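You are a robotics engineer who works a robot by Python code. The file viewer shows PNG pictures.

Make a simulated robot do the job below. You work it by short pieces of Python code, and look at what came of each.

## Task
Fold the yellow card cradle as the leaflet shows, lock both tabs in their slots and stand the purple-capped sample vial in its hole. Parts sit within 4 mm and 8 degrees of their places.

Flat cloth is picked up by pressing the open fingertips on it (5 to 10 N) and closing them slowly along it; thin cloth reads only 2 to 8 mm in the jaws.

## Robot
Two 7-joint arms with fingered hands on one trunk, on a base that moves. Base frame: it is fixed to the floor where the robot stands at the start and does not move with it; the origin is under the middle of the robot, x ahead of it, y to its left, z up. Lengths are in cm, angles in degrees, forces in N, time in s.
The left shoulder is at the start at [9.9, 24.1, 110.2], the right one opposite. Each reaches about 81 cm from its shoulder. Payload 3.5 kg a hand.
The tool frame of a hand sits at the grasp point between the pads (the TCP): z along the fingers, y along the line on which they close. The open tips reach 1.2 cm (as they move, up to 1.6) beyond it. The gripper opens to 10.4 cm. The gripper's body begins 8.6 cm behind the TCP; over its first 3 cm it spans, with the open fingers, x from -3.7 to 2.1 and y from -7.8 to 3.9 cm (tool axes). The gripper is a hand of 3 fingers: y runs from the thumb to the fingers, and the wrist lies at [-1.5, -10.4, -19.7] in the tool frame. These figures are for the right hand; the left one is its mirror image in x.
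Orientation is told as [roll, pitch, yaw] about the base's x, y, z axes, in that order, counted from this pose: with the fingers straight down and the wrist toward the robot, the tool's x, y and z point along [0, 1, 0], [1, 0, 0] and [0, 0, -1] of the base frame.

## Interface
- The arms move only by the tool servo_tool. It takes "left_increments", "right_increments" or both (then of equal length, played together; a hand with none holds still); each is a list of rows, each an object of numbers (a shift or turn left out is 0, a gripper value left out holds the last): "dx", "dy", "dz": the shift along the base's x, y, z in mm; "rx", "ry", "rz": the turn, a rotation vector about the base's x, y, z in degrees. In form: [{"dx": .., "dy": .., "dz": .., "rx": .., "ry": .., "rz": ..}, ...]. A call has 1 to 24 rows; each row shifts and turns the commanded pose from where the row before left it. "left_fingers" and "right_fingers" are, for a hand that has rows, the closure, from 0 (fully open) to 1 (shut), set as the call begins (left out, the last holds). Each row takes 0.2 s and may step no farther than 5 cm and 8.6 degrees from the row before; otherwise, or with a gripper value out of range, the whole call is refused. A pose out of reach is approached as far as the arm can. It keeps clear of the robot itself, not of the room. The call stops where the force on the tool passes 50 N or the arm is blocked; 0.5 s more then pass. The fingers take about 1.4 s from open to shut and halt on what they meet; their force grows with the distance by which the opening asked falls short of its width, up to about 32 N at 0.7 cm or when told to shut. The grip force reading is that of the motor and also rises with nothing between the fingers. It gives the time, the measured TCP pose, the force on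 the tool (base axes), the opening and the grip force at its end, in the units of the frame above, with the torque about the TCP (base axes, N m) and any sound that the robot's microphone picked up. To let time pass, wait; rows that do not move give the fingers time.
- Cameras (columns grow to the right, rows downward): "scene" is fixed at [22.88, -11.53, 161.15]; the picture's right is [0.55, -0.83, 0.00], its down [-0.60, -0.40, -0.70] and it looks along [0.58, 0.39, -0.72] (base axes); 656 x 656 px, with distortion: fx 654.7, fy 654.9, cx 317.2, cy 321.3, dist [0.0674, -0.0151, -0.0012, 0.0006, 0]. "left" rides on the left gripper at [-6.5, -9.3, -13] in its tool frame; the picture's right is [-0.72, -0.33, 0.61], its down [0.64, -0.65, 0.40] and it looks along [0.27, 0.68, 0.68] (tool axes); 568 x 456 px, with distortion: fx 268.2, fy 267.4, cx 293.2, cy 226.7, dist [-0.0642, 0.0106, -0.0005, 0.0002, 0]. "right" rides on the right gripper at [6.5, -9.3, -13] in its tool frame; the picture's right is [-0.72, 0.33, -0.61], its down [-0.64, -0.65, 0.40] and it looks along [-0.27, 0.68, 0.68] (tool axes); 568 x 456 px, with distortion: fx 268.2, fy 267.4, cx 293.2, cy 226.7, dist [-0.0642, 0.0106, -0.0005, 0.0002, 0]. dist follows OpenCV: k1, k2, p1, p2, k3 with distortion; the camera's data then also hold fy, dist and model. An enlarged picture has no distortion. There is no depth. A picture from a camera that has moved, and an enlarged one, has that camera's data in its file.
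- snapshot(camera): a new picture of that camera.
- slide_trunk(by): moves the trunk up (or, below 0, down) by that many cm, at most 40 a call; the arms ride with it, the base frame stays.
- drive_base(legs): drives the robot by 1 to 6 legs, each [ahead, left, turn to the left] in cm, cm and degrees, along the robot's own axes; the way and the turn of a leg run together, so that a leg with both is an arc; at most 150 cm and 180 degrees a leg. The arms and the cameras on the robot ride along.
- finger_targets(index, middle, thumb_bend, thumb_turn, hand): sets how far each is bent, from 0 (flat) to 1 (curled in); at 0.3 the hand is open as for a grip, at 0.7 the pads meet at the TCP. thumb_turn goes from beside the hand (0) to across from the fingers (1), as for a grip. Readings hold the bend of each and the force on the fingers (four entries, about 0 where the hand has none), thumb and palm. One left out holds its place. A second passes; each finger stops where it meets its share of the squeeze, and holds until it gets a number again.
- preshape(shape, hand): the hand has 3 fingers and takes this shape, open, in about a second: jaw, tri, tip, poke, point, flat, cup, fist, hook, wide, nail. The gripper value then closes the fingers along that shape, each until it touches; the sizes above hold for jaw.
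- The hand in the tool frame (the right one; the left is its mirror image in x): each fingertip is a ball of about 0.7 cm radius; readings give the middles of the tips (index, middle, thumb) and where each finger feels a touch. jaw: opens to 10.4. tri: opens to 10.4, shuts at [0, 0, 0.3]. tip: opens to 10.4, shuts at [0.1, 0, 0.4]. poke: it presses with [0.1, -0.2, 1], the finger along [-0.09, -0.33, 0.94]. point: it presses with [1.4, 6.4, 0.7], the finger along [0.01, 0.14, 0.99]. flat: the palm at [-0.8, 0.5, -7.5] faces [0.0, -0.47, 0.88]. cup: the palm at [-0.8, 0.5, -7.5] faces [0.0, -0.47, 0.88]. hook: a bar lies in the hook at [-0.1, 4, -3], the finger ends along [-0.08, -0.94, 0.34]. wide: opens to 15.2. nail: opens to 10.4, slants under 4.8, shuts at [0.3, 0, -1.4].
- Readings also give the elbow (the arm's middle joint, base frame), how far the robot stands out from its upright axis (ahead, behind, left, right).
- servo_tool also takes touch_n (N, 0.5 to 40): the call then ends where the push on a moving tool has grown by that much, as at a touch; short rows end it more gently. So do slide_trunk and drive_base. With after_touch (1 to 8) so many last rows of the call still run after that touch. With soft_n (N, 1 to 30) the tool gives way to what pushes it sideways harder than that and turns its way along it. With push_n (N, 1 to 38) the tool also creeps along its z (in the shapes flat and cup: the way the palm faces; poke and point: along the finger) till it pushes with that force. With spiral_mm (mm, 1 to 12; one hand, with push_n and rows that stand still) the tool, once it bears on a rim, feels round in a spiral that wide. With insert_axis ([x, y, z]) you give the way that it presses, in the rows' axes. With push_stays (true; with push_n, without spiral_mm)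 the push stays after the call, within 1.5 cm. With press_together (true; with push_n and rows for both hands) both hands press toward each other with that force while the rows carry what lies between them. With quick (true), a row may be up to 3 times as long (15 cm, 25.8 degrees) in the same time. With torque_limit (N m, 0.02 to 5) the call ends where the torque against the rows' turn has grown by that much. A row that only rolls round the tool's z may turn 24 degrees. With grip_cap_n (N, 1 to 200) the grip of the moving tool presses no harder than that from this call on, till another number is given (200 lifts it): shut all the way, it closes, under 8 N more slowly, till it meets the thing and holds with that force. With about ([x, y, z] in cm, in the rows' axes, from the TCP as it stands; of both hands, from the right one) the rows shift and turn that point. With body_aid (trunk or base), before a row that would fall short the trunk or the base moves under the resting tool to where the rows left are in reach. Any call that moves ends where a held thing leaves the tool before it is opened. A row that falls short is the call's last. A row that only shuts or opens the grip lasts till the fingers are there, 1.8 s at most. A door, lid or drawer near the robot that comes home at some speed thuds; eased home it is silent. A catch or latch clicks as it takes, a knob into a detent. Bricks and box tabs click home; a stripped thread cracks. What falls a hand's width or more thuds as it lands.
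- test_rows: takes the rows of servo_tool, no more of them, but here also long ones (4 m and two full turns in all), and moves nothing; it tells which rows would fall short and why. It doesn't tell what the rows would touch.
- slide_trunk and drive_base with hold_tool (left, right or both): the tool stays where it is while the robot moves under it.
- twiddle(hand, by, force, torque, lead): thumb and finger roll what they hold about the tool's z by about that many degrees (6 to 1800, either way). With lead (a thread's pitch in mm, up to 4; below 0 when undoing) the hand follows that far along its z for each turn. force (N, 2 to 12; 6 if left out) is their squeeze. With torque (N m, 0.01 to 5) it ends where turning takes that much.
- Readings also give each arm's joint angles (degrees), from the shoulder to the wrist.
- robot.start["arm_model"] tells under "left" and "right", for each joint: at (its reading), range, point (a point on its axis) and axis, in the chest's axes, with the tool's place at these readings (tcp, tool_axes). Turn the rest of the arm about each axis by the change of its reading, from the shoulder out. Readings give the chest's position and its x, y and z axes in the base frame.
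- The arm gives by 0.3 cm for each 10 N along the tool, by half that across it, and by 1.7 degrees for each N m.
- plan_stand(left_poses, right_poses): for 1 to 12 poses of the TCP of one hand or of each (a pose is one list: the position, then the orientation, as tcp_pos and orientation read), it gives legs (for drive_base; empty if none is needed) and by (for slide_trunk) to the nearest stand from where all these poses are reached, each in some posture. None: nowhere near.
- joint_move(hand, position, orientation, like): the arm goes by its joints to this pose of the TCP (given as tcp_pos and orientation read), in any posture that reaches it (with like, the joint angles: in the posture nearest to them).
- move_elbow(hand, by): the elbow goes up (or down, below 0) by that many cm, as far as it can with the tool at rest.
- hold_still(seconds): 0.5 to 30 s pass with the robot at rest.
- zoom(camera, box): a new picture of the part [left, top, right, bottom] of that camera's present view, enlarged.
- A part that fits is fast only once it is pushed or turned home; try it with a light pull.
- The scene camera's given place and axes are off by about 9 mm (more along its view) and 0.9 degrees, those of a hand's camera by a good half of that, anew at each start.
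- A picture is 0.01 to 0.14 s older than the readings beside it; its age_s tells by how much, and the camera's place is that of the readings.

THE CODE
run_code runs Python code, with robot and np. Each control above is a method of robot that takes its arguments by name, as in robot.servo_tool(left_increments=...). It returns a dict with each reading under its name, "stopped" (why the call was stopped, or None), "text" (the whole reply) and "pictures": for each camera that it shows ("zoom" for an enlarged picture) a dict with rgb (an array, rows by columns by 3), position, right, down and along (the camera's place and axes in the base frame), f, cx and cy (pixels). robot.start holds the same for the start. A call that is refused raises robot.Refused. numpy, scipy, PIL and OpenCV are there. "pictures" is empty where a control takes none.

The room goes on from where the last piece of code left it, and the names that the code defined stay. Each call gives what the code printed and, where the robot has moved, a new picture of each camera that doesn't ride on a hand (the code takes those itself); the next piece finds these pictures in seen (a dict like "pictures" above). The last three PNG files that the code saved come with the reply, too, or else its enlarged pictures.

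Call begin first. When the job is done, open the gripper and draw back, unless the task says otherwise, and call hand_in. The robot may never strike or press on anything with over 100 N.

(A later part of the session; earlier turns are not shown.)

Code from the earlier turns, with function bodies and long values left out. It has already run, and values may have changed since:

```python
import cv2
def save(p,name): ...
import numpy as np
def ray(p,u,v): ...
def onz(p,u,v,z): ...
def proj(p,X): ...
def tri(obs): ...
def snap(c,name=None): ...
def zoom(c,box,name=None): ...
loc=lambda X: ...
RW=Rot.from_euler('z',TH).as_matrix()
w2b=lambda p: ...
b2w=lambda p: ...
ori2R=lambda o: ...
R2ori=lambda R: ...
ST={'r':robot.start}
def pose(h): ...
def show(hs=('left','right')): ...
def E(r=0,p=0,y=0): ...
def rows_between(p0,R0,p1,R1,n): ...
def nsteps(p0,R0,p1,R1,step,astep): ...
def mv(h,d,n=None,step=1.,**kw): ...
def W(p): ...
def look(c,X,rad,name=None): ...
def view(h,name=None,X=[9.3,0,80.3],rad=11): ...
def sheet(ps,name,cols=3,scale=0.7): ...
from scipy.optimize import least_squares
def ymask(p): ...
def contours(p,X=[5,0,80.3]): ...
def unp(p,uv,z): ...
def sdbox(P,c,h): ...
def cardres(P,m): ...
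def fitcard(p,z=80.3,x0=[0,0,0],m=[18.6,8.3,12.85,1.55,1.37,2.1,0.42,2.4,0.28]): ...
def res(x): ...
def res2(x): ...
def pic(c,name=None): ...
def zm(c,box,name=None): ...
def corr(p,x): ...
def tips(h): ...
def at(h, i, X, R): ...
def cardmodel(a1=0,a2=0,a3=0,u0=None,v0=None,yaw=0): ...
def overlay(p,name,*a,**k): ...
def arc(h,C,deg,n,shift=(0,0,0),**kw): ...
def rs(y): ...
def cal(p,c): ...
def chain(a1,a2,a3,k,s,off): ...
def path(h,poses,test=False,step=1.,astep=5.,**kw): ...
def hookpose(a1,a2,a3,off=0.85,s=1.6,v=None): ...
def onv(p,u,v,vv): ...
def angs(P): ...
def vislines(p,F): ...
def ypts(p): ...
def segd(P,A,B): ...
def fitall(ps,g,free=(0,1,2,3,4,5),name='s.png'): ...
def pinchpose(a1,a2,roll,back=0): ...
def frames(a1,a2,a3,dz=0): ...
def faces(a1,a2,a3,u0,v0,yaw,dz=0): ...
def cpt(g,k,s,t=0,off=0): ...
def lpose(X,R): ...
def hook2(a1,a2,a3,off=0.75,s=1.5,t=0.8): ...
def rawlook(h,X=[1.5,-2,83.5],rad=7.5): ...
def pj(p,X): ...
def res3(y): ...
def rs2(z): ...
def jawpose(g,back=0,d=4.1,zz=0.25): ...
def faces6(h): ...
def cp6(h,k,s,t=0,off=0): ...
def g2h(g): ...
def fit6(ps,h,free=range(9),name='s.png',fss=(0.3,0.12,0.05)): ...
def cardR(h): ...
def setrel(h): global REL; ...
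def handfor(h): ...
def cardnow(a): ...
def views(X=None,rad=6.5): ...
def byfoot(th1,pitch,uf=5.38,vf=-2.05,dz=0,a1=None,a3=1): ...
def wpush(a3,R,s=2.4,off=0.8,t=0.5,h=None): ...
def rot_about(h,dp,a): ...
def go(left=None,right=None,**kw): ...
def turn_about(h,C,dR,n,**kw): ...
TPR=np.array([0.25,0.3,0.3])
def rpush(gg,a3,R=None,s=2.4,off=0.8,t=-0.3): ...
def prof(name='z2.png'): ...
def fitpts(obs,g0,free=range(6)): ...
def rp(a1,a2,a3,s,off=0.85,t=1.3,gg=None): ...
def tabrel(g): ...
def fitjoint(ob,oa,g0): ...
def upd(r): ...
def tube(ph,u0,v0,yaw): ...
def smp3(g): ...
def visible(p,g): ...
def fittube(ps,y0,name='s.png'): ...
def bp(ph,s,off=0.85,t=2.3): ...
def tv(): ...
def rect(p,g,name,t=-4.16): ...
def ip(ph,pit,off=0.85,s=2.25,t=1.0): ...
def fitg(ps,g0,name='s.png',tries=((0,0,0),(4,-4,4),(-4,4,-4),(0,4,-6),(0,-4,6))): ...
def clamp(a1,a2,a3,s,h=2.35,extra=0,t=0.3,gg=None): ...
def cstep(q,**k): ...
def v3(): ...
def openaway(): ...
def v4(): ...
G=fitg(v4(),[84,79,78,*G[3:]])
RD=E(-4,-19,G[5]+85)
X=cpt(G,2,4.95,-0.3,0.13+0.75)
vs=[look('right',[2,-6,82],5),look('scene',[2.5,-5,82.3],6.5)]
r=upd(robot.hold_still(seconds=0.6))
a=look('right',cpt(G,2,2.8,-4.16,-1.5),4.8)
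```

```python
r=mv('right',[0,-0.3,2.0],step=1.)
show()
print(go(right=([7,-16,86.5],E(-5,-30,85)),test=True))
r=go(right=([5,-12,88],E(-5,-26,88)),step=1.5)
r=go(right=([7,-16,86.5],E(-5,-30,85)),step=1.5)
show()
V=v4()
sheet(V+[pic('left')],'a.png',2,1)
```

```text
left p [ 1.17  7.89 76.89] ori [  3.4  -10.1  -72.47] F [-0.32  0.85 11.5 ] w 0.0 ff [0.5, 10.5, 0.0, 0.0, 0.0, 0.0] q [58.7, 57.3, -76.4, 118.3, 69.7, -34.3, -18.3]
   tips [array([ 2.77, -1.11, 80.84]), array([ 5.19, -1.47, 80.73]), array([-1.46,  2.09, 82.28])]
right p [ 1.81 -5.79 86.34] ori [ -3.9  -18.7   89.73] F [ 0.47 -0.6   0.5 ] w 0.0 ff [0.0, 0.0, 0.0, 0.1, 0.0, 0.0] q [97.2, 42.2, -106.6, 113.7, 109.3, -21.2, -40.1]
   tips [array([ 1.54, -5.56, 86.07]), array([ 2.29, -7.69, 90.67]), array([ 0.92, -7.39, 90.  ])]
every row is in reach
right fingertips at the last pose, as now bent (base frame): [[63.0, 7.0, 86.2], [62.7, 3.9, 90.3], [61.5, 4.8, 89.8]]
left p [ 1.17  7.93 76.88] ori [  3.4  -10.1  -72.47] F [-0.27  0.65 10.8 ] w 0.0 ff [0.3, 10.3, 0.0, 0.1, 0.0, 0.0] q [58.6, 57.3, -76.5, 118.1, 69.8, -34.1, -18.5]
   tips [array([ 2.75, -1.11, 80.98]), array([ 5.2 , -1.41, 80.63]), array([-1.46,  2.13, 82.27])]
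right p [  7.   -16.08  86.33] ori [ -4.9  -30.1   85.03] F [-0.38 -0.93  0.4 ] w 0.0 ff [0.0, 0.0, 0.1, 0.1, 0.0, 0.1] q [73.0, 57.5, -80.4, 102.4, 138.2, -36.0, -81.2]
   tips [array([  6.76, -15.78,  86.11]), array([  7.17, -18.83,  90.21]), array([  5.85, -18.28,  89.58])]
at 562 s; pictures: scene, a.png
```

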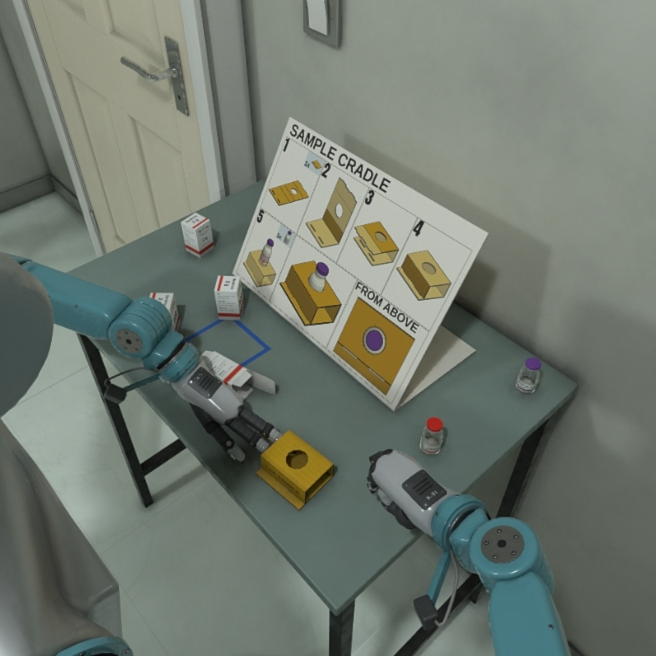

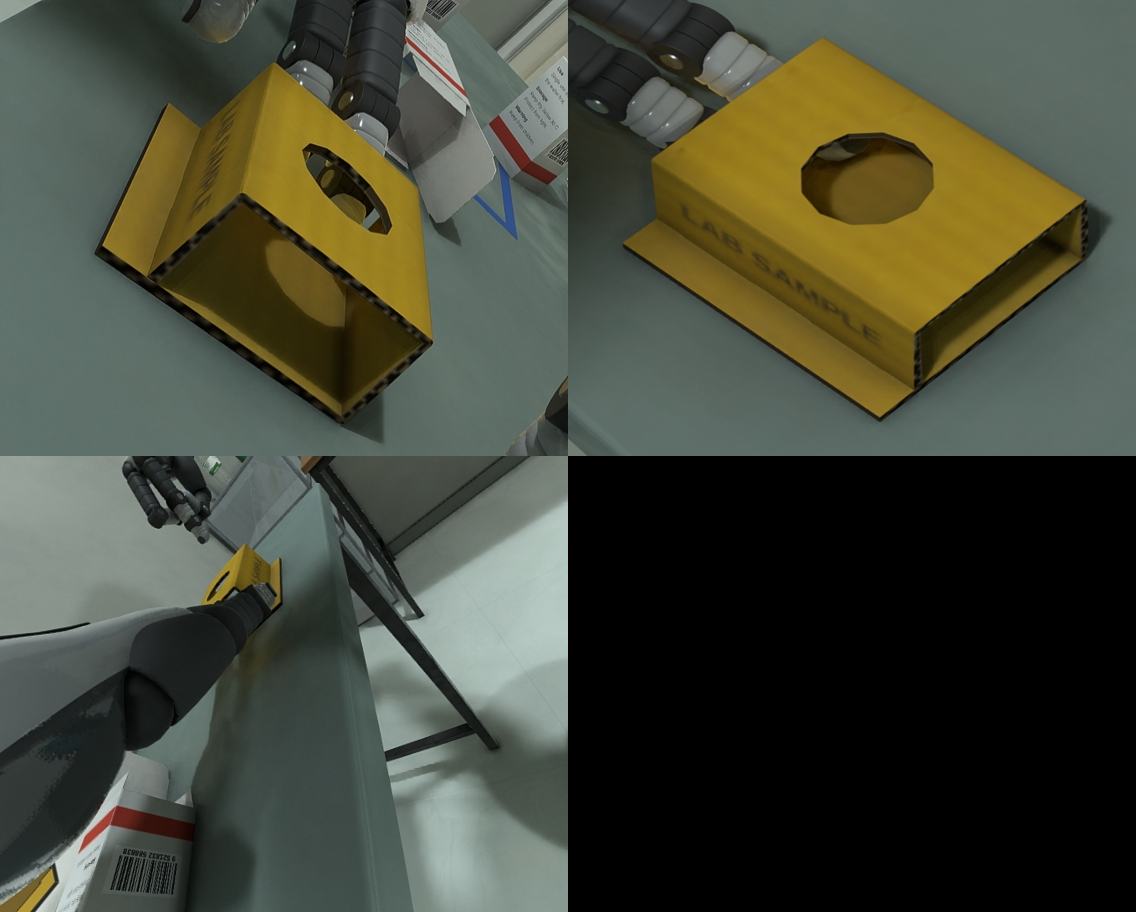

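```python
Rr=E(-4,-19,90)
r=go(right=([5,-12,88],E(-5,-26,88)),step=1.5)
r=go(right=([1.67,-5.5,86.0],Rr),step=1.5)
r=go(right=([1.67,-5.5,84.6],Rr),step=0.5)
show(['right'])
r=upd(robot.servo_tool(right_increments=[dict(dx=0)]*8,push_n=5,push_stays=True,insert_axis=[0,0,-1]))
print(r['text'][-600:])
show()
sheet([look('scene',[2.5,-5,82.3],6.5),look('right',[3,-4,82],5.5)],'a.png',2,1)
```

```text
right p [ 1.63 -5.48 84.61] ori [ -3.9  -18.9   89.73] F [ 0.13 -0.48  0.4 ] w 0.0 ff [0.1, 0.0, 0.0, 0.0, 0.1, 0.0] q [94.2, 41.2, -106.4, 112.2, 107.7, -20.3, -40.8]
   tips [array([ 1.36, -5.25, 84.34]), array([ 2.11, -7.39, 88.94]), array([ 0.74, -7.09, 88.26])]
right_finger forces: [3.4, 0.1, 0.0, 0.0, 0.0, 0.0]
right_fingertips: [[0.18, -0.03, 0.28], [-0.81, -0.41, -4.67], [0.61, -0.35, -4.03]]
right_touch: [[0.41, 0.32, 1.16], -, -]
right_joint angles: [93.3, 41.3, -106.0, 111.9, 107.6, -20.2, -41.4]
right_elbow: [40.82, -18.86, 108.61]
right joints allow a turn about the tool's z of: [0.0, -170.0]
trunk travel left (down, up): [-22.4, 53.0]
robot x, y, heading: [19.3, 30.11, -14.9]
stands out: [48.5, 24.0, 54.7, 48.6]
chest position: [26.2, 28.47, 113.06]
chest axes: [[0.9482, -0.2508, -0.1949], [0.2557, 0.9668, 0.0001], [0.1884, -0.0499, 0.9808]]
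left p [ 1.18  7.92 76.89] ori [  3.4  -10.1  -72.37] F [-0.02 -0.73 11.5 ] w 9.59 ff [0.5, 10.2, 0.0, 0.0, 0.0, 0.0] q [58.6, 57.3, -76.4, 118.1, 69.7, -34.2, -18.3]
   tips [array([ 2.64, -1.05, 80.93]), array([ 5.13, -1.38, 80.61]), array([-1.45,  2.12, 82.28])]
right p [ 1.53 -5.51 84.32] ori [ -3.9  -19.    89.73] F [0.31 0.39 3.  ] w 0.0 ff [3.4, 0.1, 0.0, 0.0, 0.0, 0.0] q [93.3, 41.3, -106.0, 111.9, 107.6, -20.2, -41.4]
   tips [array([ 1.37, -5.44, 84.03]), array([ 2.01, -7.44, 88.64]), array([ 0.64, -7.13, 87.97])]
at 568 s; pictures: scene, a.png
```

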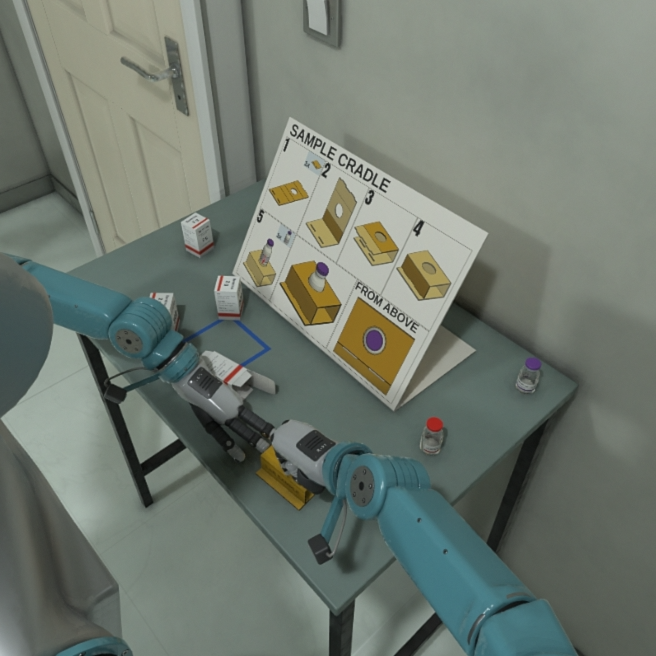

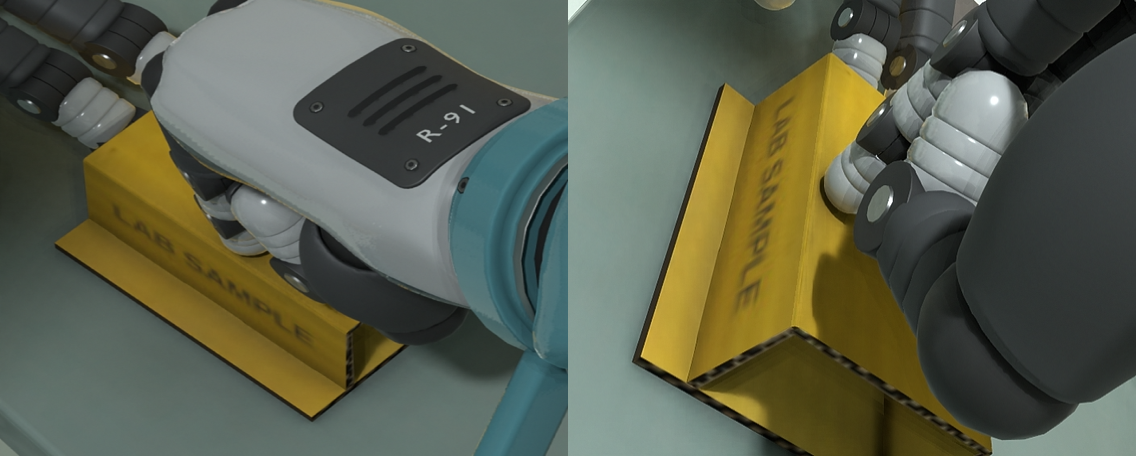

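```python
r=upd(robot.servo_tool(right_increments=[dict(dx=0)]*8,push_n=7,push_stays=True,insert_axis=[0,0,-1]))
show(['right'])
def st():
    r=ST['r']; print('L mid',tips('left')[1],'idx',tips('left')[0],'F',RW.T@np.array(r['left_force']),'ff',r['left_finger forces'][:2],r['left_touch'],'| R F',RW.T@np.array(r['right_force']),tips('right')[0])
st()
for d in ([0,0.05,0.2],[-0.02,0.1,0.2],[-0.05,0.2,0.15]):
    mv('left',d,n=2); st()
sheet([look('scene',[2.5,-2,82.3],6.5),look('right',[3,-2,82],5.5)],'a.png',2,1)
```

```text
right p [ 1.51 -5.53 84.32] ori [ -4.   -19.    89.73] F [-0.41 -2.38  7.3 ] w 0.0 ff [7.7, 0.0, 0.0, 0.1, 0.0, 0.0] q [93.2, 41.3, -106.0, 112.0, 107.5, -20.1, -41.4]
   tips [array([ 1.23, -5.36, 84.  ]), array([ 1.99, -7.45, 88.64]), array([ 0.62, -7.15, 87.97])]
L mid [ 5.12 -1.38 80.58] idx [ 2.67 -1.23 81.01] F [-0.01  1.24 11.  ] ff [0.2, 10.5] [None, [1.13, 10.45, -1.52], None] | R F [-0.41 -2.38  7.3 ] [ 1.23 -5.36 84.  ]
L mid [ 5.16 -1.59 80.61] idx [ 2.72 -1.44 81.04] F [-0.5  -0.44 10.1 ] ff [0.1, 9.9] [None, [1.15, 10.48, -1.52], None] | R F [-0.18 -1.29  7.7 ] [ 1.23 -5.38 83.99]
L mid [ 5.02 -1.42 80.68] idx [ 2.62 -1.26 81.09] F [ 1.97 -2.38  8.3 ] ff [0.0, 7.5] [None, [1.02, 10.48, -1.48], None] | R F [-1.5  -2.56  8.4 ] [ 1.27 -5.3  84.14]
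L mid [ 5.   -1.31 80.92] idx [ 2.53 -1.11 81.32] F [ 0.64 -3.66  5.7 ] ff [0.0, 6.1] [None, [1.11, 10.57, -1.44], None] | R F [-0.45  0.92  7.4 ] [ 1.35 -5.24 83.99]
at 572 s; pictures: scene, a.png
```

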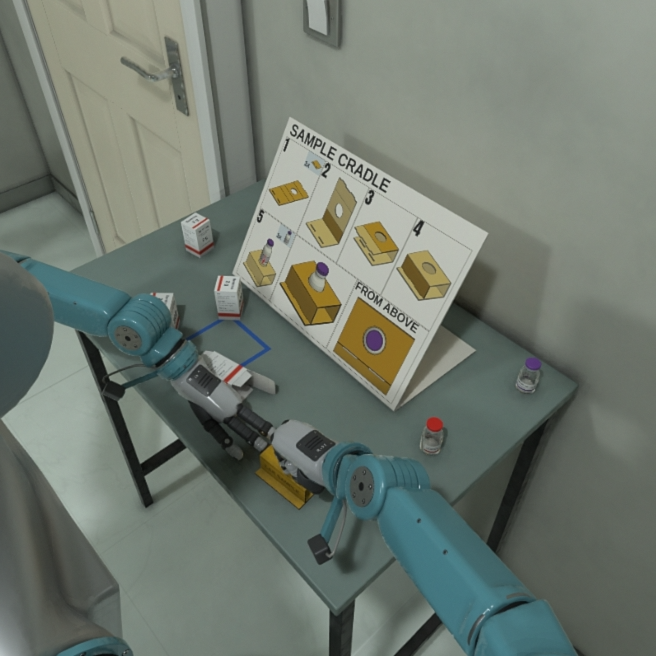

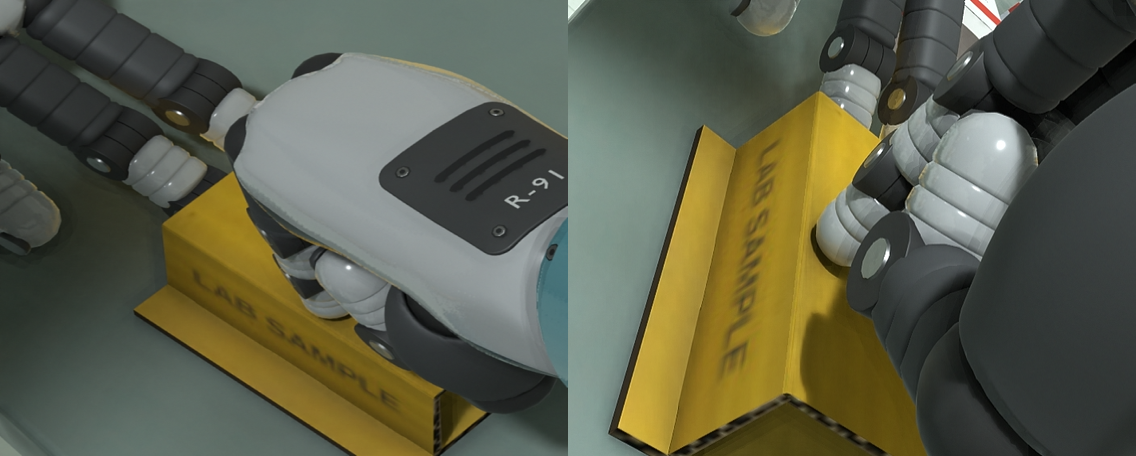

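```python
for d in ([-0.06,0.2,0.13],[-0.08,0.25,0.13],[-0.1,0.3,0.13],[-0.12,0.4,0.12],[-0.15,0.5,0.15]):
    mv('left',d,n=2); st()
    if abs((RW.T@np.array(ST['r']['right_force']))[2])>12: break
sheet([look('scene',[2.5,-2,82.3],6.5),look('right',[3,-2,82],5.5)],'a.png',2,1)
```

```text
L mid [ 4.89 -1.04 80.87] idx [ 2.59 -0.92 81.25] F [ 0.79 -3.41  5.5 ] ff [0.1, 5.4] [None, [1.01, 10.51, -1.41], None] | R F [-0.16  1.82  6.6 ] [ 1.5  -5.27 83.97]
L mid [ 4.88 -0.55 80.83] idx [ 2.42 -0.55 81.27] F [ 0.53 -2.44  4.8 ] ff [0.1, 5.2] [None, [1.1, 10.46, -1.28], None] | R F [ 0.64 -0.45  8.2 ] [ 1.51 -5.26 83.98]
L mid [ 4.59 -0.5  80.72] idx [ 2.2  -0.38 81.2 ] F [ 1.34 -2.75  4.5 ] ff [0.0, 4.6] [None, [1.1, 10.41, -1.28], None] | R F [-0.48 -0.95  6.2 ] [ 1.5  -5.26 83.99]
L mid [ 4.53  0.05 80.88] idx [ 2.14  0.16 81.36] F [-0.24 -0.68  2.7 ] ff [0.0, 2.9] [None, [1.02, 10.54, -1.27], None] | R F [-1.33 -0.45  7.3 ] [ 1.52 -5.26 83.99]
Traceback (most recent call last):
  File "code115", line 2, in <module>
    mv('left',d,n=2); st()
                      ~~^^
  File "code114", line 4, in st
    r=ST['r']; print('L mid',tips('left')[1],'idx',tips('left')[0],'F',RW.T@np.array(r['left_force']),'ff',r['left_finger forces'][:2],r['left_touch'],'| R F',RW.T@np.array(r['right_force']),tips('right')[0])
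                                                                                                                                       ~^^^^^^^^^^^^^^
KeyError: 'left_touch'
at 577 s; pictures: scene
```

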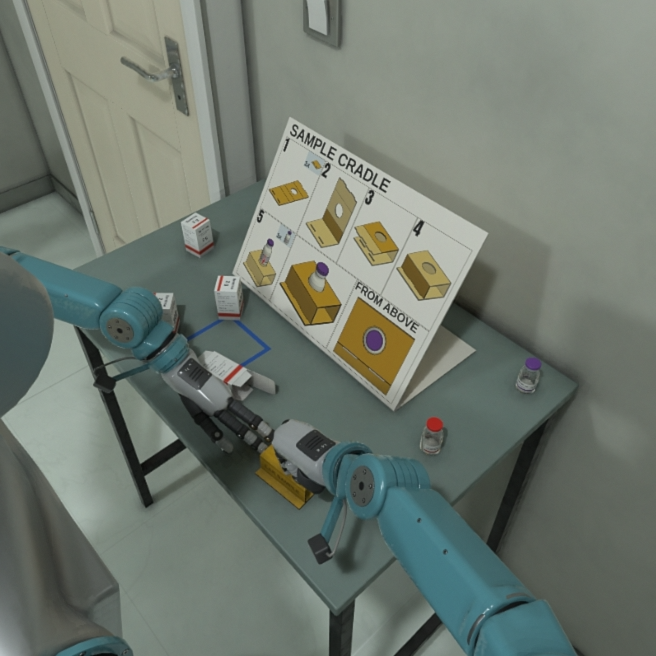

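```python
show(['left'])
mv('left',[-0.3,1.0,0.5],n=3); show(['left'])
mv('left',[-0.4,1.5,1.5],n=3); show(['left'])
mv('left',[0,1.0,5],n=4); show(['left'])
mv('right',[0,-0.2,2.5],n=4)
r=go(right=([5,-12,88],E(-5,-26,88)),step=1.5)
r=go(right=([7,-16,86.5],E(-5,-30,85)),step=1.5)
show()
V=v4()
sheet(V,'a.png',2,1)
```

```text
left p [ 0.55  9.94 77.49] ori [  2.8   -8.   -72.17] F [-0.56  0.16  0.4 ] w 0.01 ff [0.0, 0.1, 0.1, 0.0, 0.0, 0.0] q [59.5, 60.8, -76.1, 119.8, 73.0, -36.1, -20.4]
   tips [array([ 2.15,  0.67, 81.31]), array([ 4.54,  0.62, 80.66]), array([-1.96,  3.96, 82.75])]
left p [ 0.23 10.99 77.85] ori [  2.9   -7.8  -72.17] F [-0.1   0.39  0.3 ] w 0.01 ff [0.0, 0.1, 0.1, 0.1, 0.0, 0.0] q [59.6, 63.1, -75.7, 121.1, 75.0, -35.9, -22.0]
   tips [array([ 1.83,  1.71, 81.64]), array([ 4.15,  1.55, 81.22]), array([-2.28,  4.99, 83.08])]
left p [-0.1  12.29 79.42] ori [  3.    -7.7  -72.17] F [-0.75  0.11  0.  ] w 0.01 ff [0.0, 0.0, 0.0, 0.0, 0.0, 0.0] q [60.4, 66.7, -74.7, 123.0, 79.2, -36.5, -24.7]
   tips [array([ 1.5 ,  3.  , 83.19]), array([ 3.82,  2.85, 82.77]), array([-2.61,  6.28, 84.64])]
left p [-0.31 13.59 84.58] ori [  2.9   -7.9  -72.37] F [-0.02 -0.73 -0.1 ] w 0.01 ff [0.1, 0.0, 0.0, 0.0, 0.0, 0.0] q [64.8, 71.0, -70.5, 127.5, 86.1, -41.7, -24.5]
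   tips [array([ 1.26,  4.3 , 88.38]), array([ 3.57,  4.14, 87.97]), array([-2.84,  7.61, 89.82])]
left p [-0.27 13.44 84.43] ori [  2.9   -7.8  -72.17] F [-0.29 -0.08  0.8 ] w 0.01 ff [0.0, 0.0, 0.0, 0.0, 0.1, 0.0] q [64.7, 71.0, -70.5, 127.3, 86.2, -41.6, -24.8]
   tips [array([ 1.33,  4.15, 88.22]), array([ 3.65,  4.  , 87.8 ]), array([-2.78,  7.44, 89.66])]
right p [  6.9  -15.99  86.52] ori [ -4.8  -30.1   84.83] F [0.65 0.27 0.2 ] w 0.0 ff [0.0, 0.0, 0.1, 0.0, 0.0, 0.0] q [72.4, 57.3, -79.6, 102.5, 137.1, -36.1, -80.3]
   tips [array([  6.72, -15.86,  86.21]), array([  7.07, -18.74,  90.4 ]), array([  5.76, -18.19,  89.77])]
at 584 s; pictures: scene, a.png
```

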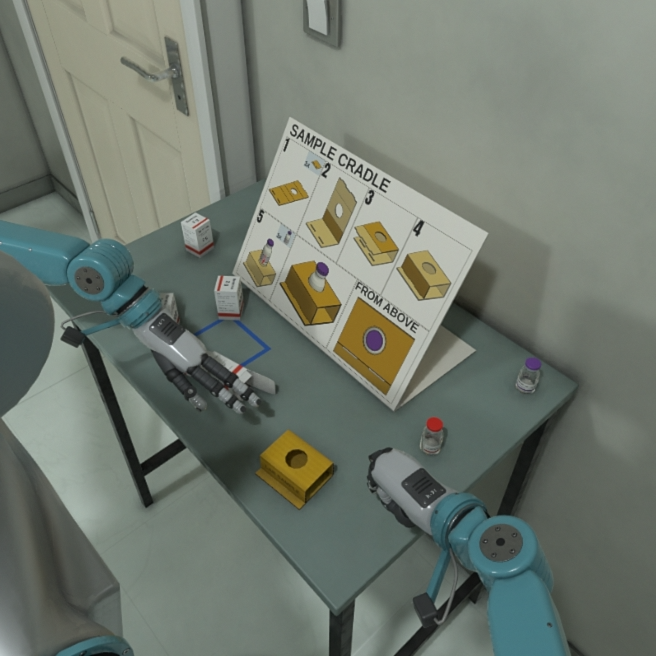

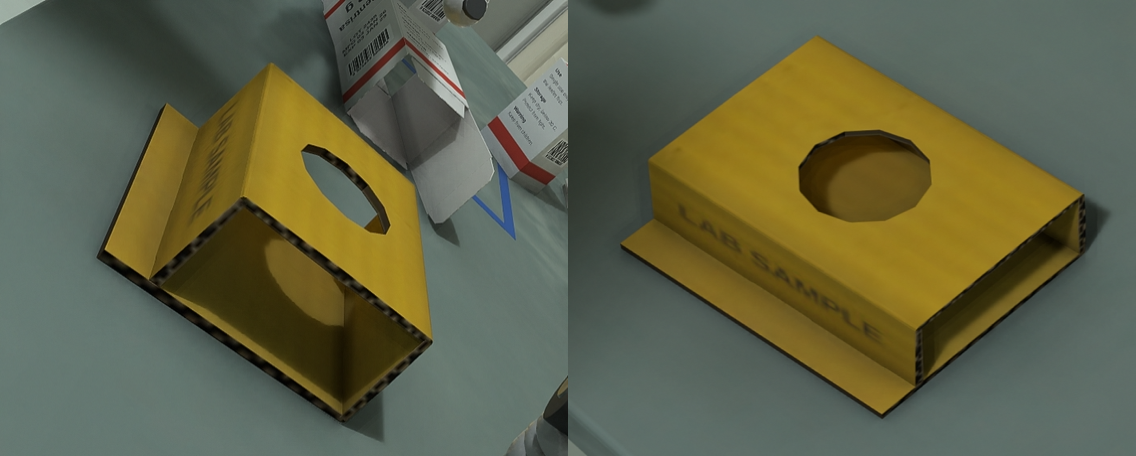

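```python
res=fittube(V,[0,-0.6,-4.83,4.8]); print(res)
a=zm('scene',[225,215,425,415],'b.png')
b=zm('scene',[485,330,575,420],'c.png')
```

```text
lean,u0,v0,yaw [ 1.17 -0.46 -4.91  5.9 ] shifts [-0.08  0.16 -0.06] cost 0.53
[ 1.17 -0.46 -4.91  5.9 ]
at 584 s; pictures: s.png, b.png, c.png
```

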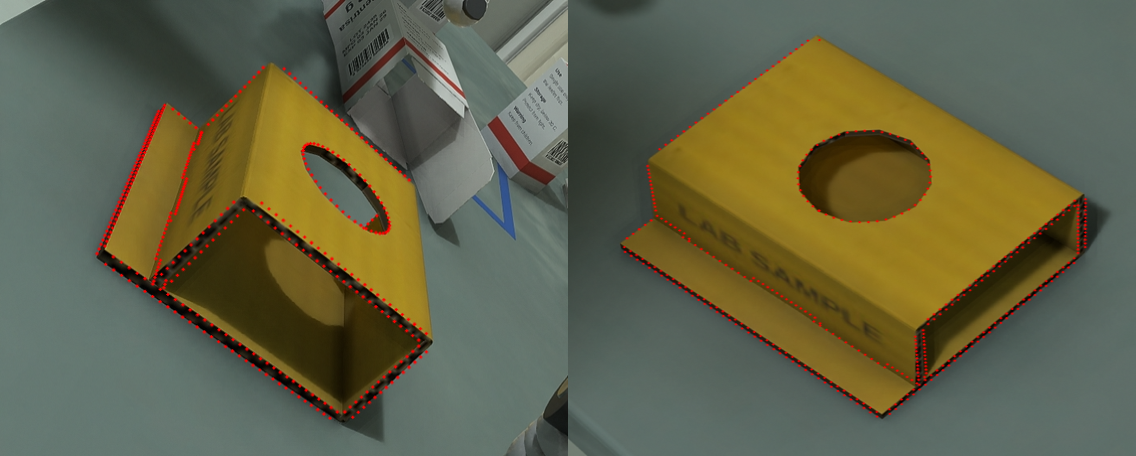

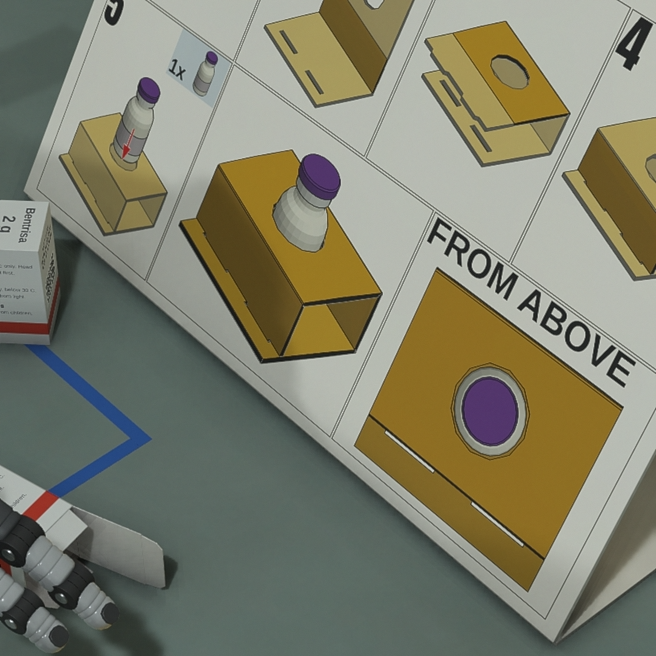

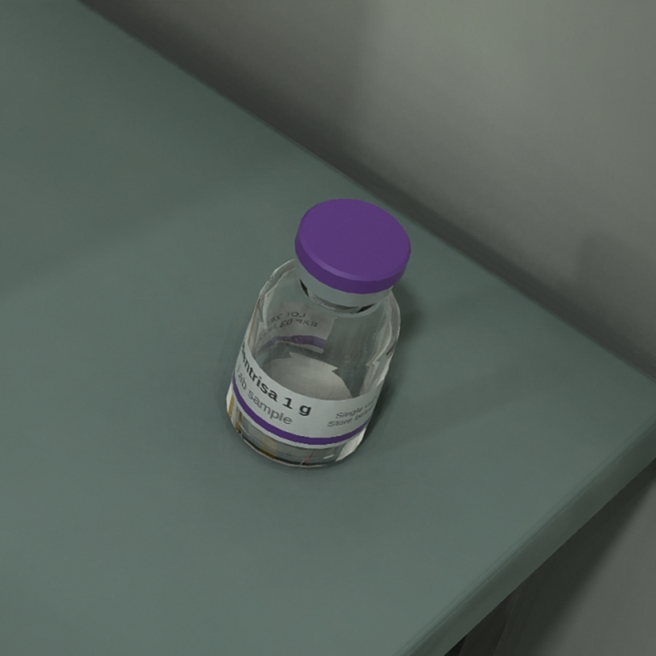

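```python
GT=tube(*res); HC=cpt(GT,2,2.8); print('hole',HC, GT)
pv=b
# fit vial: cap top ellipse + bottom arc
cap=[(295,240),(300,218),(320,203),(345,198),(375,203),(400,222),(410,245)]
bot=[(228,418),(240,440),(268,459),(305,468),(340,462),(360,448)]
def circ(pts,z):
    P=np.array([onz(pv,u,v,z) for u,v in pts])[:,:2]
    s=least_squares(lambda x:np.linalg.norm(P-x[:2],axis=1)-x[2],np.r_[P.mean(0),1.]); return s.x
print('bottom',circ(bot,80.05))
for z in (84,84.5,85,85.5,86,86.8): print(z,circ(cap,z),onz(pv,353,236,z))
def pb(p,R): return list(map(float,w2b(np.array(p,float))))+list(map(float,R2ori(RW@R)))
for yaw in (0,30,60,90):
    print(yaw, go(right=([38.5,-17.5,85],E(0,0,yaw)),test=True)[:600])
```

```text
hole [ 3.58 -4.49 83.15] [91.17 88.83 91.17 -0.46 -4.91  5.9 ]
bottom [ 39.38 -17.1    1.47]
84 [ 40.85 -16.49   1.18] [ 40.93 -16.41  84.  ]
84.5 [ 40.39 -16.67   1.18] [ 40.48 -16.59  84.5 ]
85 [ 39.94 -16.84   1.17] [ 40.03 -16.76  85.  ]
85.5 [ 39.49 -17.01   1.16] [ 39.57 -16.93  85.5 ]
86 [ 39.04 -17.18   1.15] [ 39.12 -17.1   86.  ]
86.8 [ 38.31 -17.46   1.14] [ 38.4  -17.38  86.8 ]
0 right hand would fall short: row 12, 13 (row 12: the arm is stretched; short by 0.5 cm and 1.0 degrees; the last pose is in reach with the trunk moved by -10.0 cm; with body_aid the robot looks for a place from which the rows are in reach)
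right fingertips at the last pose, as now bent (base frame): [[93.3, -2.6, 84.5], [92.7, -3.5, 89.5], [93.2, -2.1, 88.9]]
30 right hand would fall short: row 10, 11 (row 10: the arm is stretched; short by 2.3 cm and 4.0 degrees; the last pose is in reach with the trunk moved by -15.0 cm; with body_aid the robot looks for a place from which the rows are in reach)
right fingertips at the last pose, as now bent (base frame): [[93.2, -2.5, 84.5], [93.1, -3.7, 89.5], [92.8, -2.2, 88.9]]
60 right hand would fall short: row 8, 9, 10, 11 (row 8: the arm is stretched; short by 1.1 cm and 1.0 degrees; no clear posture reaches the last pose from here; it does with the base 10.0 cm ahead and 0.0 to the left and the trunk moved by -15.0; with body_aid the robot looks for a place from which the rows are in reach)
right fingertips at the last pose, as now bent (base frame): [[93.1, -2.6, 84.5], [93.6, -3.7, 89.5], [92.6, -2.5, 88.9]]
90 right hand would fall short: row 7, 8, 9, 10, 11 (row 7: the arm is stretched; short by 2.2 cm and 2.0 degrees; no clear posture reaches the last pose from here; it does with the base 20.0 cm ahead and 0.0 to the left; with body_aid the robot looks for a place from which the rows are in reach)
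right fingertips at the last pose, as now bent (base frame): [[93.1, -2.7, 84.5], [94.1, -3.3, 89.5], [92.6, -2.9, 88.9]]
at 584 s; pictures: scene
```

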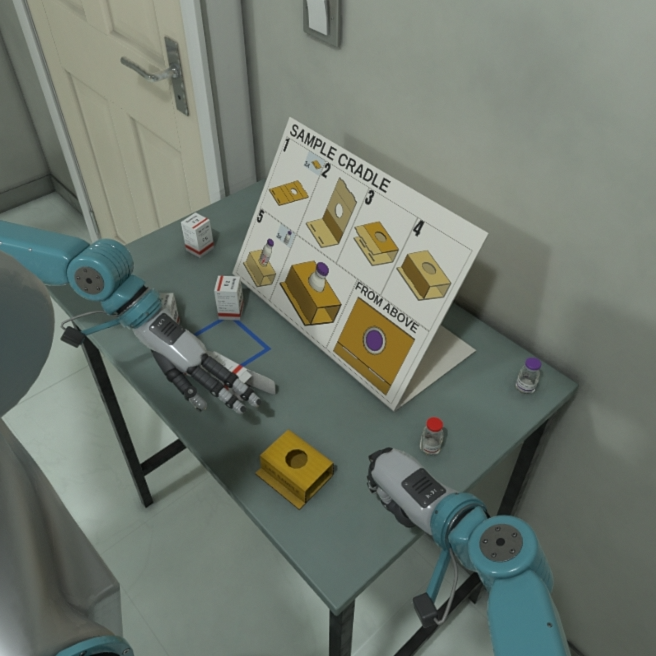

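```python
print(go(left=([2,20,100],E(0,-8,-60)),test=True)[:300])
print(path('right',[([7,-16,94],E(-5,-20,75)),([10,-15,98],E(0,0,15))],test=True)[:300])
print(robot.plan_stand(right_poses=[pb([39.4,-17.05,85],E(0,0,15)),pb([39.4,-17.05,93],E(0,0,15))])['text'])
mv('left',[0,0,6],step=2)
go(left=([2,20,100],E(0,-8,-60)))
path('right',[([7,-16,94],E(-5,-20,75)),([10,-15,98],E(0,0,15))],step=2.5,astep=7)
r=upd(robot.preshape(shape='jaw',hand='right'))
show(); print(r['text'])
```

```text
every row is in reach
left fingertips at the last pose, as now bent (base frame): [[68.8, 33.6, 103.8], [71.2, 33.3, 103.4], [65.0, 37.1, 105.4]]
every row is in reach
right fingertips at the last pose, as now bent (base frame): [[66.4, 7.1, 97.5], [66.0, 6.0, 102.5], [66.1, 7.5, 101.9]]
legs: [[7.5, 0.0, 0.0], [0.0, 0.0, 15.0]]
by: -10.0
left p [ 2.08 20.   99.8 ] ori [ -0.1   -7.9  -59.67] F [ 0.75 -0.11  0.1 ] w 0.01 ff [0.0, 0.0, 0.0, 0.0, 0.0, 0.0] q [78.7, 79.6, -55.5, 124.6, 106.5, -59.3, -17.5]
   tips [array([  5.76,  11.36, 103.67]), array([  8.03,  11.69, 103.14]), array([  1.12,  13.76, 105.25])]
right p [ 10.09 -14.98  97.85] ori [ 0.2  -0.2  14.83] F [ 0.05  0.22 -0.1 ] w 9.54 ff [0.0, 0.0, 0.0, 0.0, 0.1, 0.0] q [118.5, 39.7, -101.6, 118.8, 66.6, -67.9, 71.1]
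   tips [array([ 15.49, -12.93,  97.55]), array([ 15.52, -14.65,  97.46]), array([  4.6 , -16.48,  97.61])]
clock: 590.6
left_tcp_pos: [67.56, 42.73, 99.8]
left_orientation: [-0.1, -7.9, -74.3]
left_force: [0.7, -0.3, 0.1]
left_moment: [0.01, 0.02, 0.0]
left_width: 0.01
left_grip_force: 0.2
left_shape: flat
left_bend: [0.0, 0.0, 0.7, 0.0]
left_finger forces: [0.0, 0.0, 0.0, 0.0, 0.0, 0.0]
left_fingertips: [[-1.19, 9.76, -2.55], [0.94, 10.55, -1.91], [-3.99, 5.61, -4.72]]
left_joint angles: [78.7, 79.6, -55.5, 124.6, 106.5, -59.3, -17.5]
left_elbow: [49.08, 77.49, 111.78]
right_tcp_pos: [66.48, 6.86, 97.85]
right_orientation: [0.2, -0.2, 0.2]
right_force: [0.1, 0.2, -0.1]
right_moment: [0.0, -0.01, 0.02]
right_width: 9.54
right_grip_force: 0.1
right_shape: jaw
right_bend: [0.31, 0.34, 0.34, 0.98]
right_finger forces: [0.0, 0.0, 0.0, 0.0, 0.1, 0.0]
right_fingertips: [[0.6, 5.74, 0.32], [-1.07, 5.33, 0.4], [-0.05, -5.69, 0.22]]
right_joint angles: [118.5, 39.7, -101.6, 118.8, 66.6, -67.9, 71.1]
right_elbow: [40.2, -17.79, 120.05]
trunk travel left (down, up): [-23.0, 52.4]
robot x, y, heading: [19.3, 30.11, -14.9]
stands out: [59.2, 24.0, 60.2, 47.7]
chest position: [25.98, 28.53, 113.55]
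chest axes: [[0.949, -0.251, -0.1905], [0.2557, 0.9668, 0.0], [0.1842, -0.0487, 0.9817]]
at 591 s; pictures: scene
```

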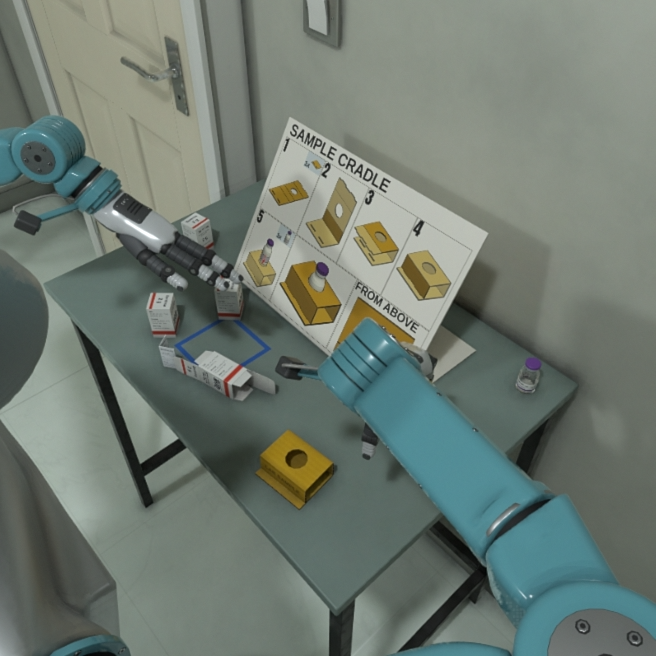

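```python
r=upd(robot.slide_trunk(by=-12,hold_tool='both'))
show(); print('\n'.join(r['text'].split('\n')[-7:]))
for yaw in (10,15,20):
    print(yaw,path('right',[([25,-17,96],E(0,0,yaw)),([39.4,-17.05,92],E(0,0,yaw)),([39.4,-17.05,85],E(0,0,yaw))],test=True)[:300])
```

```text
left p [  2.06  19.87 100.02] ori [  0.1   -8.1  -59.77] F [-0.03  0.51 -0.4 ] w 0.01 ff [0.0, 0.0, 0.0, 0.0, 0.0, 0.1] q [97.9, 76.8, -39.5, 124.6, 117.3, -78.5, -5.2]
   tips [array([  5.71,  11.23, 103.92]), array([  7.99,  11.55, 103.4 ]), array([  1.06,  13.64, 105.48])]
right p [  9.99 -14.93  97.93] ori [ 0.2  -0.2  14.83] F [-0.54  0.48  0.5 ] w 10.34 ff [0.0, 0.0, 0.0, 0.0, 0.0, 0.1] q [137.7, 40.9, -88.3, 120.4, 85.2, -81.0, 67.3]
   tips [array([ 15.39, -12.82,  97.67]), array([ 15.87, -14.51,  97.52]), array([  4.18, -16.52,  97.8 ])]
right_joint angles: [137.7, 40.9, -88.3, 120.4, 85.2, -81.0, 67.3]
right_elbow: [42.83, -18.88, 113.26]
trunk travel left (down, up): [-11.0, 64.4]
robot x, y, heading: [19.3, 30.11, -14.9]
stands out: [59.2, 24.0, 60.2, 47.7]
chest position: [30.58, 27.36, 101.86]
chest axes: [[0.9148, -0.242, -0.3233], [0.2557, 0.9668, 0.0], [0.3126, -0.0827, 0.9463]]
10 right hand would fall short: row 2 (row 2: the arm is stretched; short by 0.6 cm and 0.0 degrees; another posture of the arm reaches the last pose; with body_aid the robot looks for a place from which the rows are in reach)
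right fingertips at the last pose, as now bent (base frame): [[100.2, -2.5, 
15 right hand would fall short: row 2, 3 (row 2: the arm is stretched; short by 0.8 cm and 0.0 degrees; another posture of the arm reaches the last pose; with body_aid the robot looks for a place from which the rows are in reach)
right fingertips at the last pose, as now bent (base frame): [[100.2, -2.
20 right hand would fall short: row 2, 3 (row 2: the arm is stretched; short by 1.2 cm and 0.0 degrees; the last pose is in reach with the trunk moved by -5.0 cm; with body_aid the robot looks for a place from which the rows are in reach)
right fingertips at the last pose, as now bent (base frame): [[1
at 593 s; pictures: scene
```

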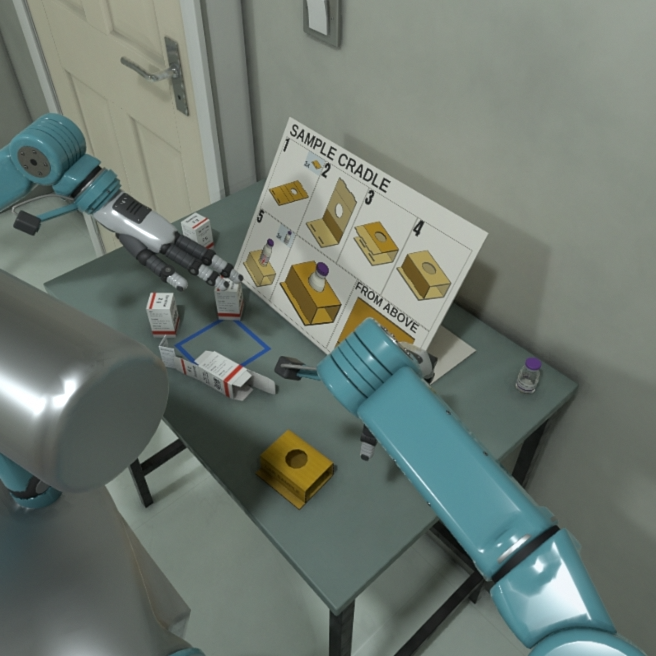

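```python
ps=pic('scene')
for z in (0,10,20,30): print(z,onz(ps,190,610,z),onz(ps,110,520,z))
print('leg L foot',onz(ps,148,505,0),'leg R',onz(ps,342,650,72), onz(ps,342,650,60))
q=zm('scene',[0,356,300,656],'b.png')
print(robot.plan_stand(right_poses=[pb([39.4,-17.05,85],E(0,0,15)),pb([39.4,-17.05,92],E(0,0,15))])['text'])
```

```text
0 [-8.35 23.41  0.  ] [-10.4   56.71   0.  ]
10 [-9.57 19.28 10.  ] [-11.49  50.5   10.  ]
20 [-10.79  15.15  20.  ] [-12.58  44.29  20.  ]
30 [-12.01  11.02  30.  ] [-13.67  38.07  30.  ]
leg L foot [-0.89 53.6  -0.  ] leg R [ -6.02 -23.27  72.  ] [ -3.04 -20.63  60.  ]
legs: [[7.5, 0.0, 0.0], [0.0, 0.0, 15.0]]
by: 0.0
at 593 s; pictures: scene, b.png
```

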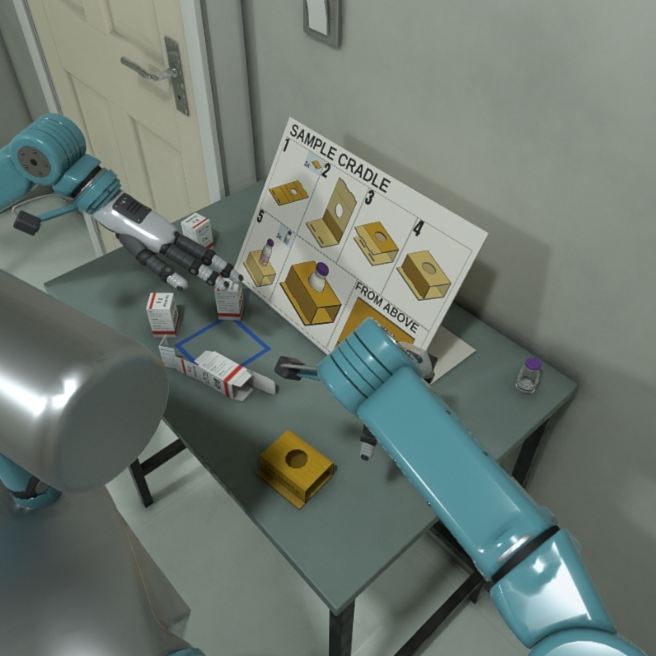

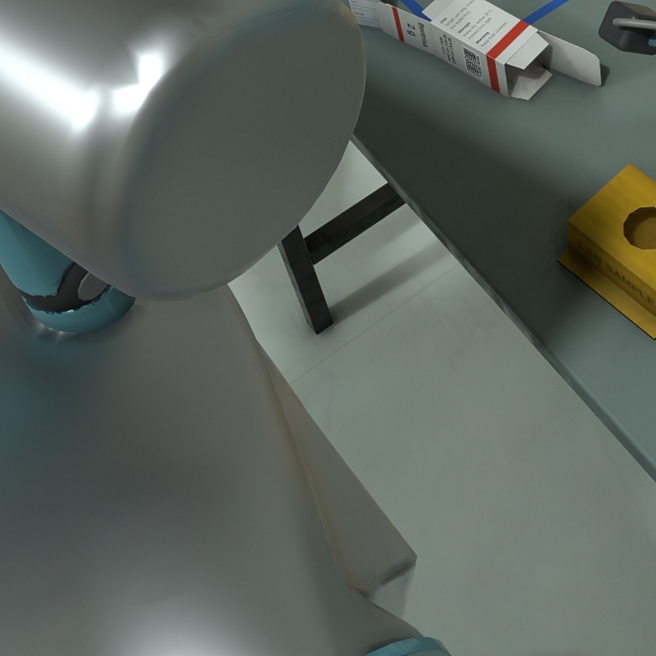

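```python
r=upd(robot.drive_base(legs=[[6,0,0]]))
show(); print('\n'.join(r['text'].split('\n')[-7:]))
for yaw in (15,20):
    print(yaw,path('right',[([25,-17,96],E(0,0,yaw)),([39.4,-17.05,92],E(0,0,yaw)),([39.4,-17.05,85],E(0,0,yaw))],test=True)[:300])
r=upd(robot.servo_tool(right_increments=[dict(dx=0)]*6,right_fingers=0.5))
show(['right']); print(r['right_fingertips'])
```

```text
left p [ 8.19 19.66 99.83] ori [  0.    -8.   -59.87] F [0.84 1.15 0.  ] w 0.01 ff [0.0, 0.1, 0.0, 0.1, 0.0, 0.1] q [97.8, 76.9, -39.6, 124.6, 117.3, -78.4, -5.2]
   tips [array([ 11.84,  11.01, 103.71]), array([ 14.11,  11.32, 103.19]), array([  7.2 ,  13.42, 105.28])]
right p [ 16.16 -15.05  97.91] ori [ 0.2  -0.2  14.73] F [-0.1  -0.03 -0.3 ] w 10.34 ff [0.1, 0.1, 0.1, 0.0, 0.0, 0.0] q [137.6, 40.9, -88.4, 120.3, 85.1, -80.9, 67.2]
   tips [array([ 21.57, -12.94,  97.65]), array([ 22.05, -14.63,  97.5 ]), array([ 10.36, -16.62,  97.78])]
right_joint angles: [137.6, 40.9, -88.4, 120.3, 85.1, -80.9, 67.2]
right_elbow: [48.72, -20.65, 113.01]
trunk travel left (down, up): [-11.3, 64.1]
robot x, y, heading: [25.2, 28.53, -15.0]
stands out: [59.4, 24.0, 60.2, 47.7]
chest position: [36.52, 25.6, 101.82]
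chest axes: [[0.9143, -0.2429, -0.324], [0.2567, 0.9665, 0.0], [0.3132, -0.0832, 0.946]]
15 every row is in reach
right fingertips at the last pose, as now bent (base frame): [[100.0, -1.9, 84.7], [100.1, -3.6, 84.6], [88.2, -2.6, 84.8]]
20 every row is in reach
right fingertips at the last pose, as now bent (base frame): [[99.9, -1.4, 84.7], [100.2, -3.1, 84.6], [88.2, -3.1, 84.8]]
right p [ 16.18 -15.05  97.92] ori [ 0.2  -0.2  14.73] F [ 0.05 -0.61  0.6 ] w 5.15 ff [0.1, 0.0, 0.0, 0.1, 0.0, 0.0] q [137.6, 40.9, -88.4, 120.3, 85.1, -80.9, 67.2]
   tips [array([ 19.18, -13.65,  97.56]), array([ 19.61, -15.29,  97.6 ]), array([ 12.85, -15.93,  97.62])]
[[0.59, 3.26, 0.37], [-1.1, 3.26, 0.33], [0.0, -3.44, 0.29]]
at 597 s; pictures: scene
```

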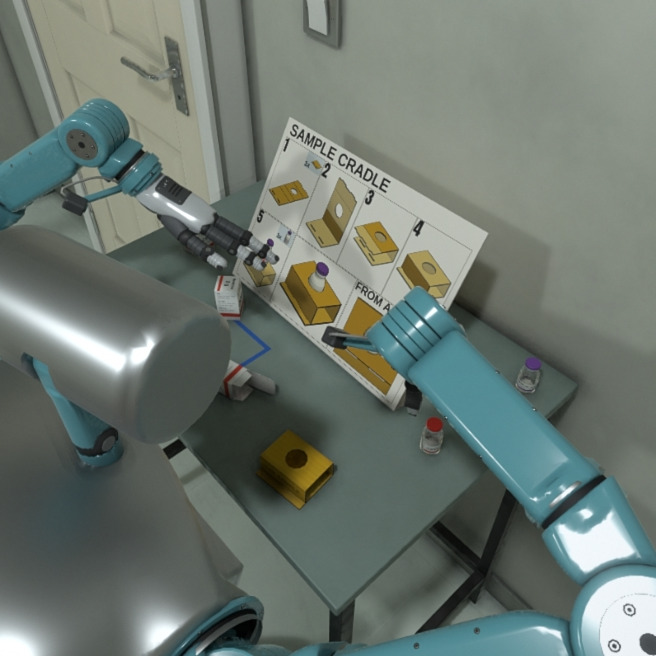

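```python
RV=E(0,0,20)
go(right=([28,-18,95],RV),step=2.5)
show(['right'])
p1=look('right',[39.4,-17.05,83],4.5)
go(right=([35.5,-18,91],RV),step=2.)
show(['right'])
p2=look('right',[39.4,-17.05,83],4.5); p3=pic('right')
def ovl(p,c,name=None,rb=1.42,rc=1.15,zb=79.95,zt=85.6):
    im=p['rgb'].copy(); a=np.radians(np.arange(0,360,10))
    for r_,z,col in ((rb,zb,(255,0,0)),(rc,zt,(0,255,0))):
        for q in pj(p,np.c_[c[0]+r_*np.cos(a),c[1]+r_*np.sin(a),np.full(36,z)]): cv2.circle(im,tuple((q*16).round().astype(int).tolist()),14,col,-1,cv2.LINE_AA,4)
    return im
sheet([ovl(p1,[39.4,-17.05]),ovl(p2,[39.4,-17.05]),p3],'a.png',2,1)
```

```text
right p [ 27.92 -17.97  94.99] ori [ 0.1   0.   20.03] F [0.38 0.51 0.5 ] w 5.15 ff [0.0, 0.0, 0.1, 0.0, 0.0, 0.1] q [128.6, 38.5, -91.7, 96.1, 83.3, -69.7, 40.7]
   tips [array([ 30.78, -16.3 ,  94.62]), array([ 31.36, -17.89,  94.66]), array([ 24.69, -19.15,  94.7 ])]
right p [ 35.5  -17.96  90.97] ori [ 0.1   0.   20.03] F [-0.07 -0.53 -0.4 ] w 5.15 ff [0.0, 0.0, 0.0, 0.0, 0.0, 0.0] q [121.2, 29.9, -91.6, 76.1, 82.1, -63.8, 29.3]
   tips [array([ 38.36, -16.29,  90.6 ]), array([ 38.94, -17.87,  90.64]), array([ 32.26, -19.13,  90.68])]
at 600 s; pictures: scene, a.png
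```

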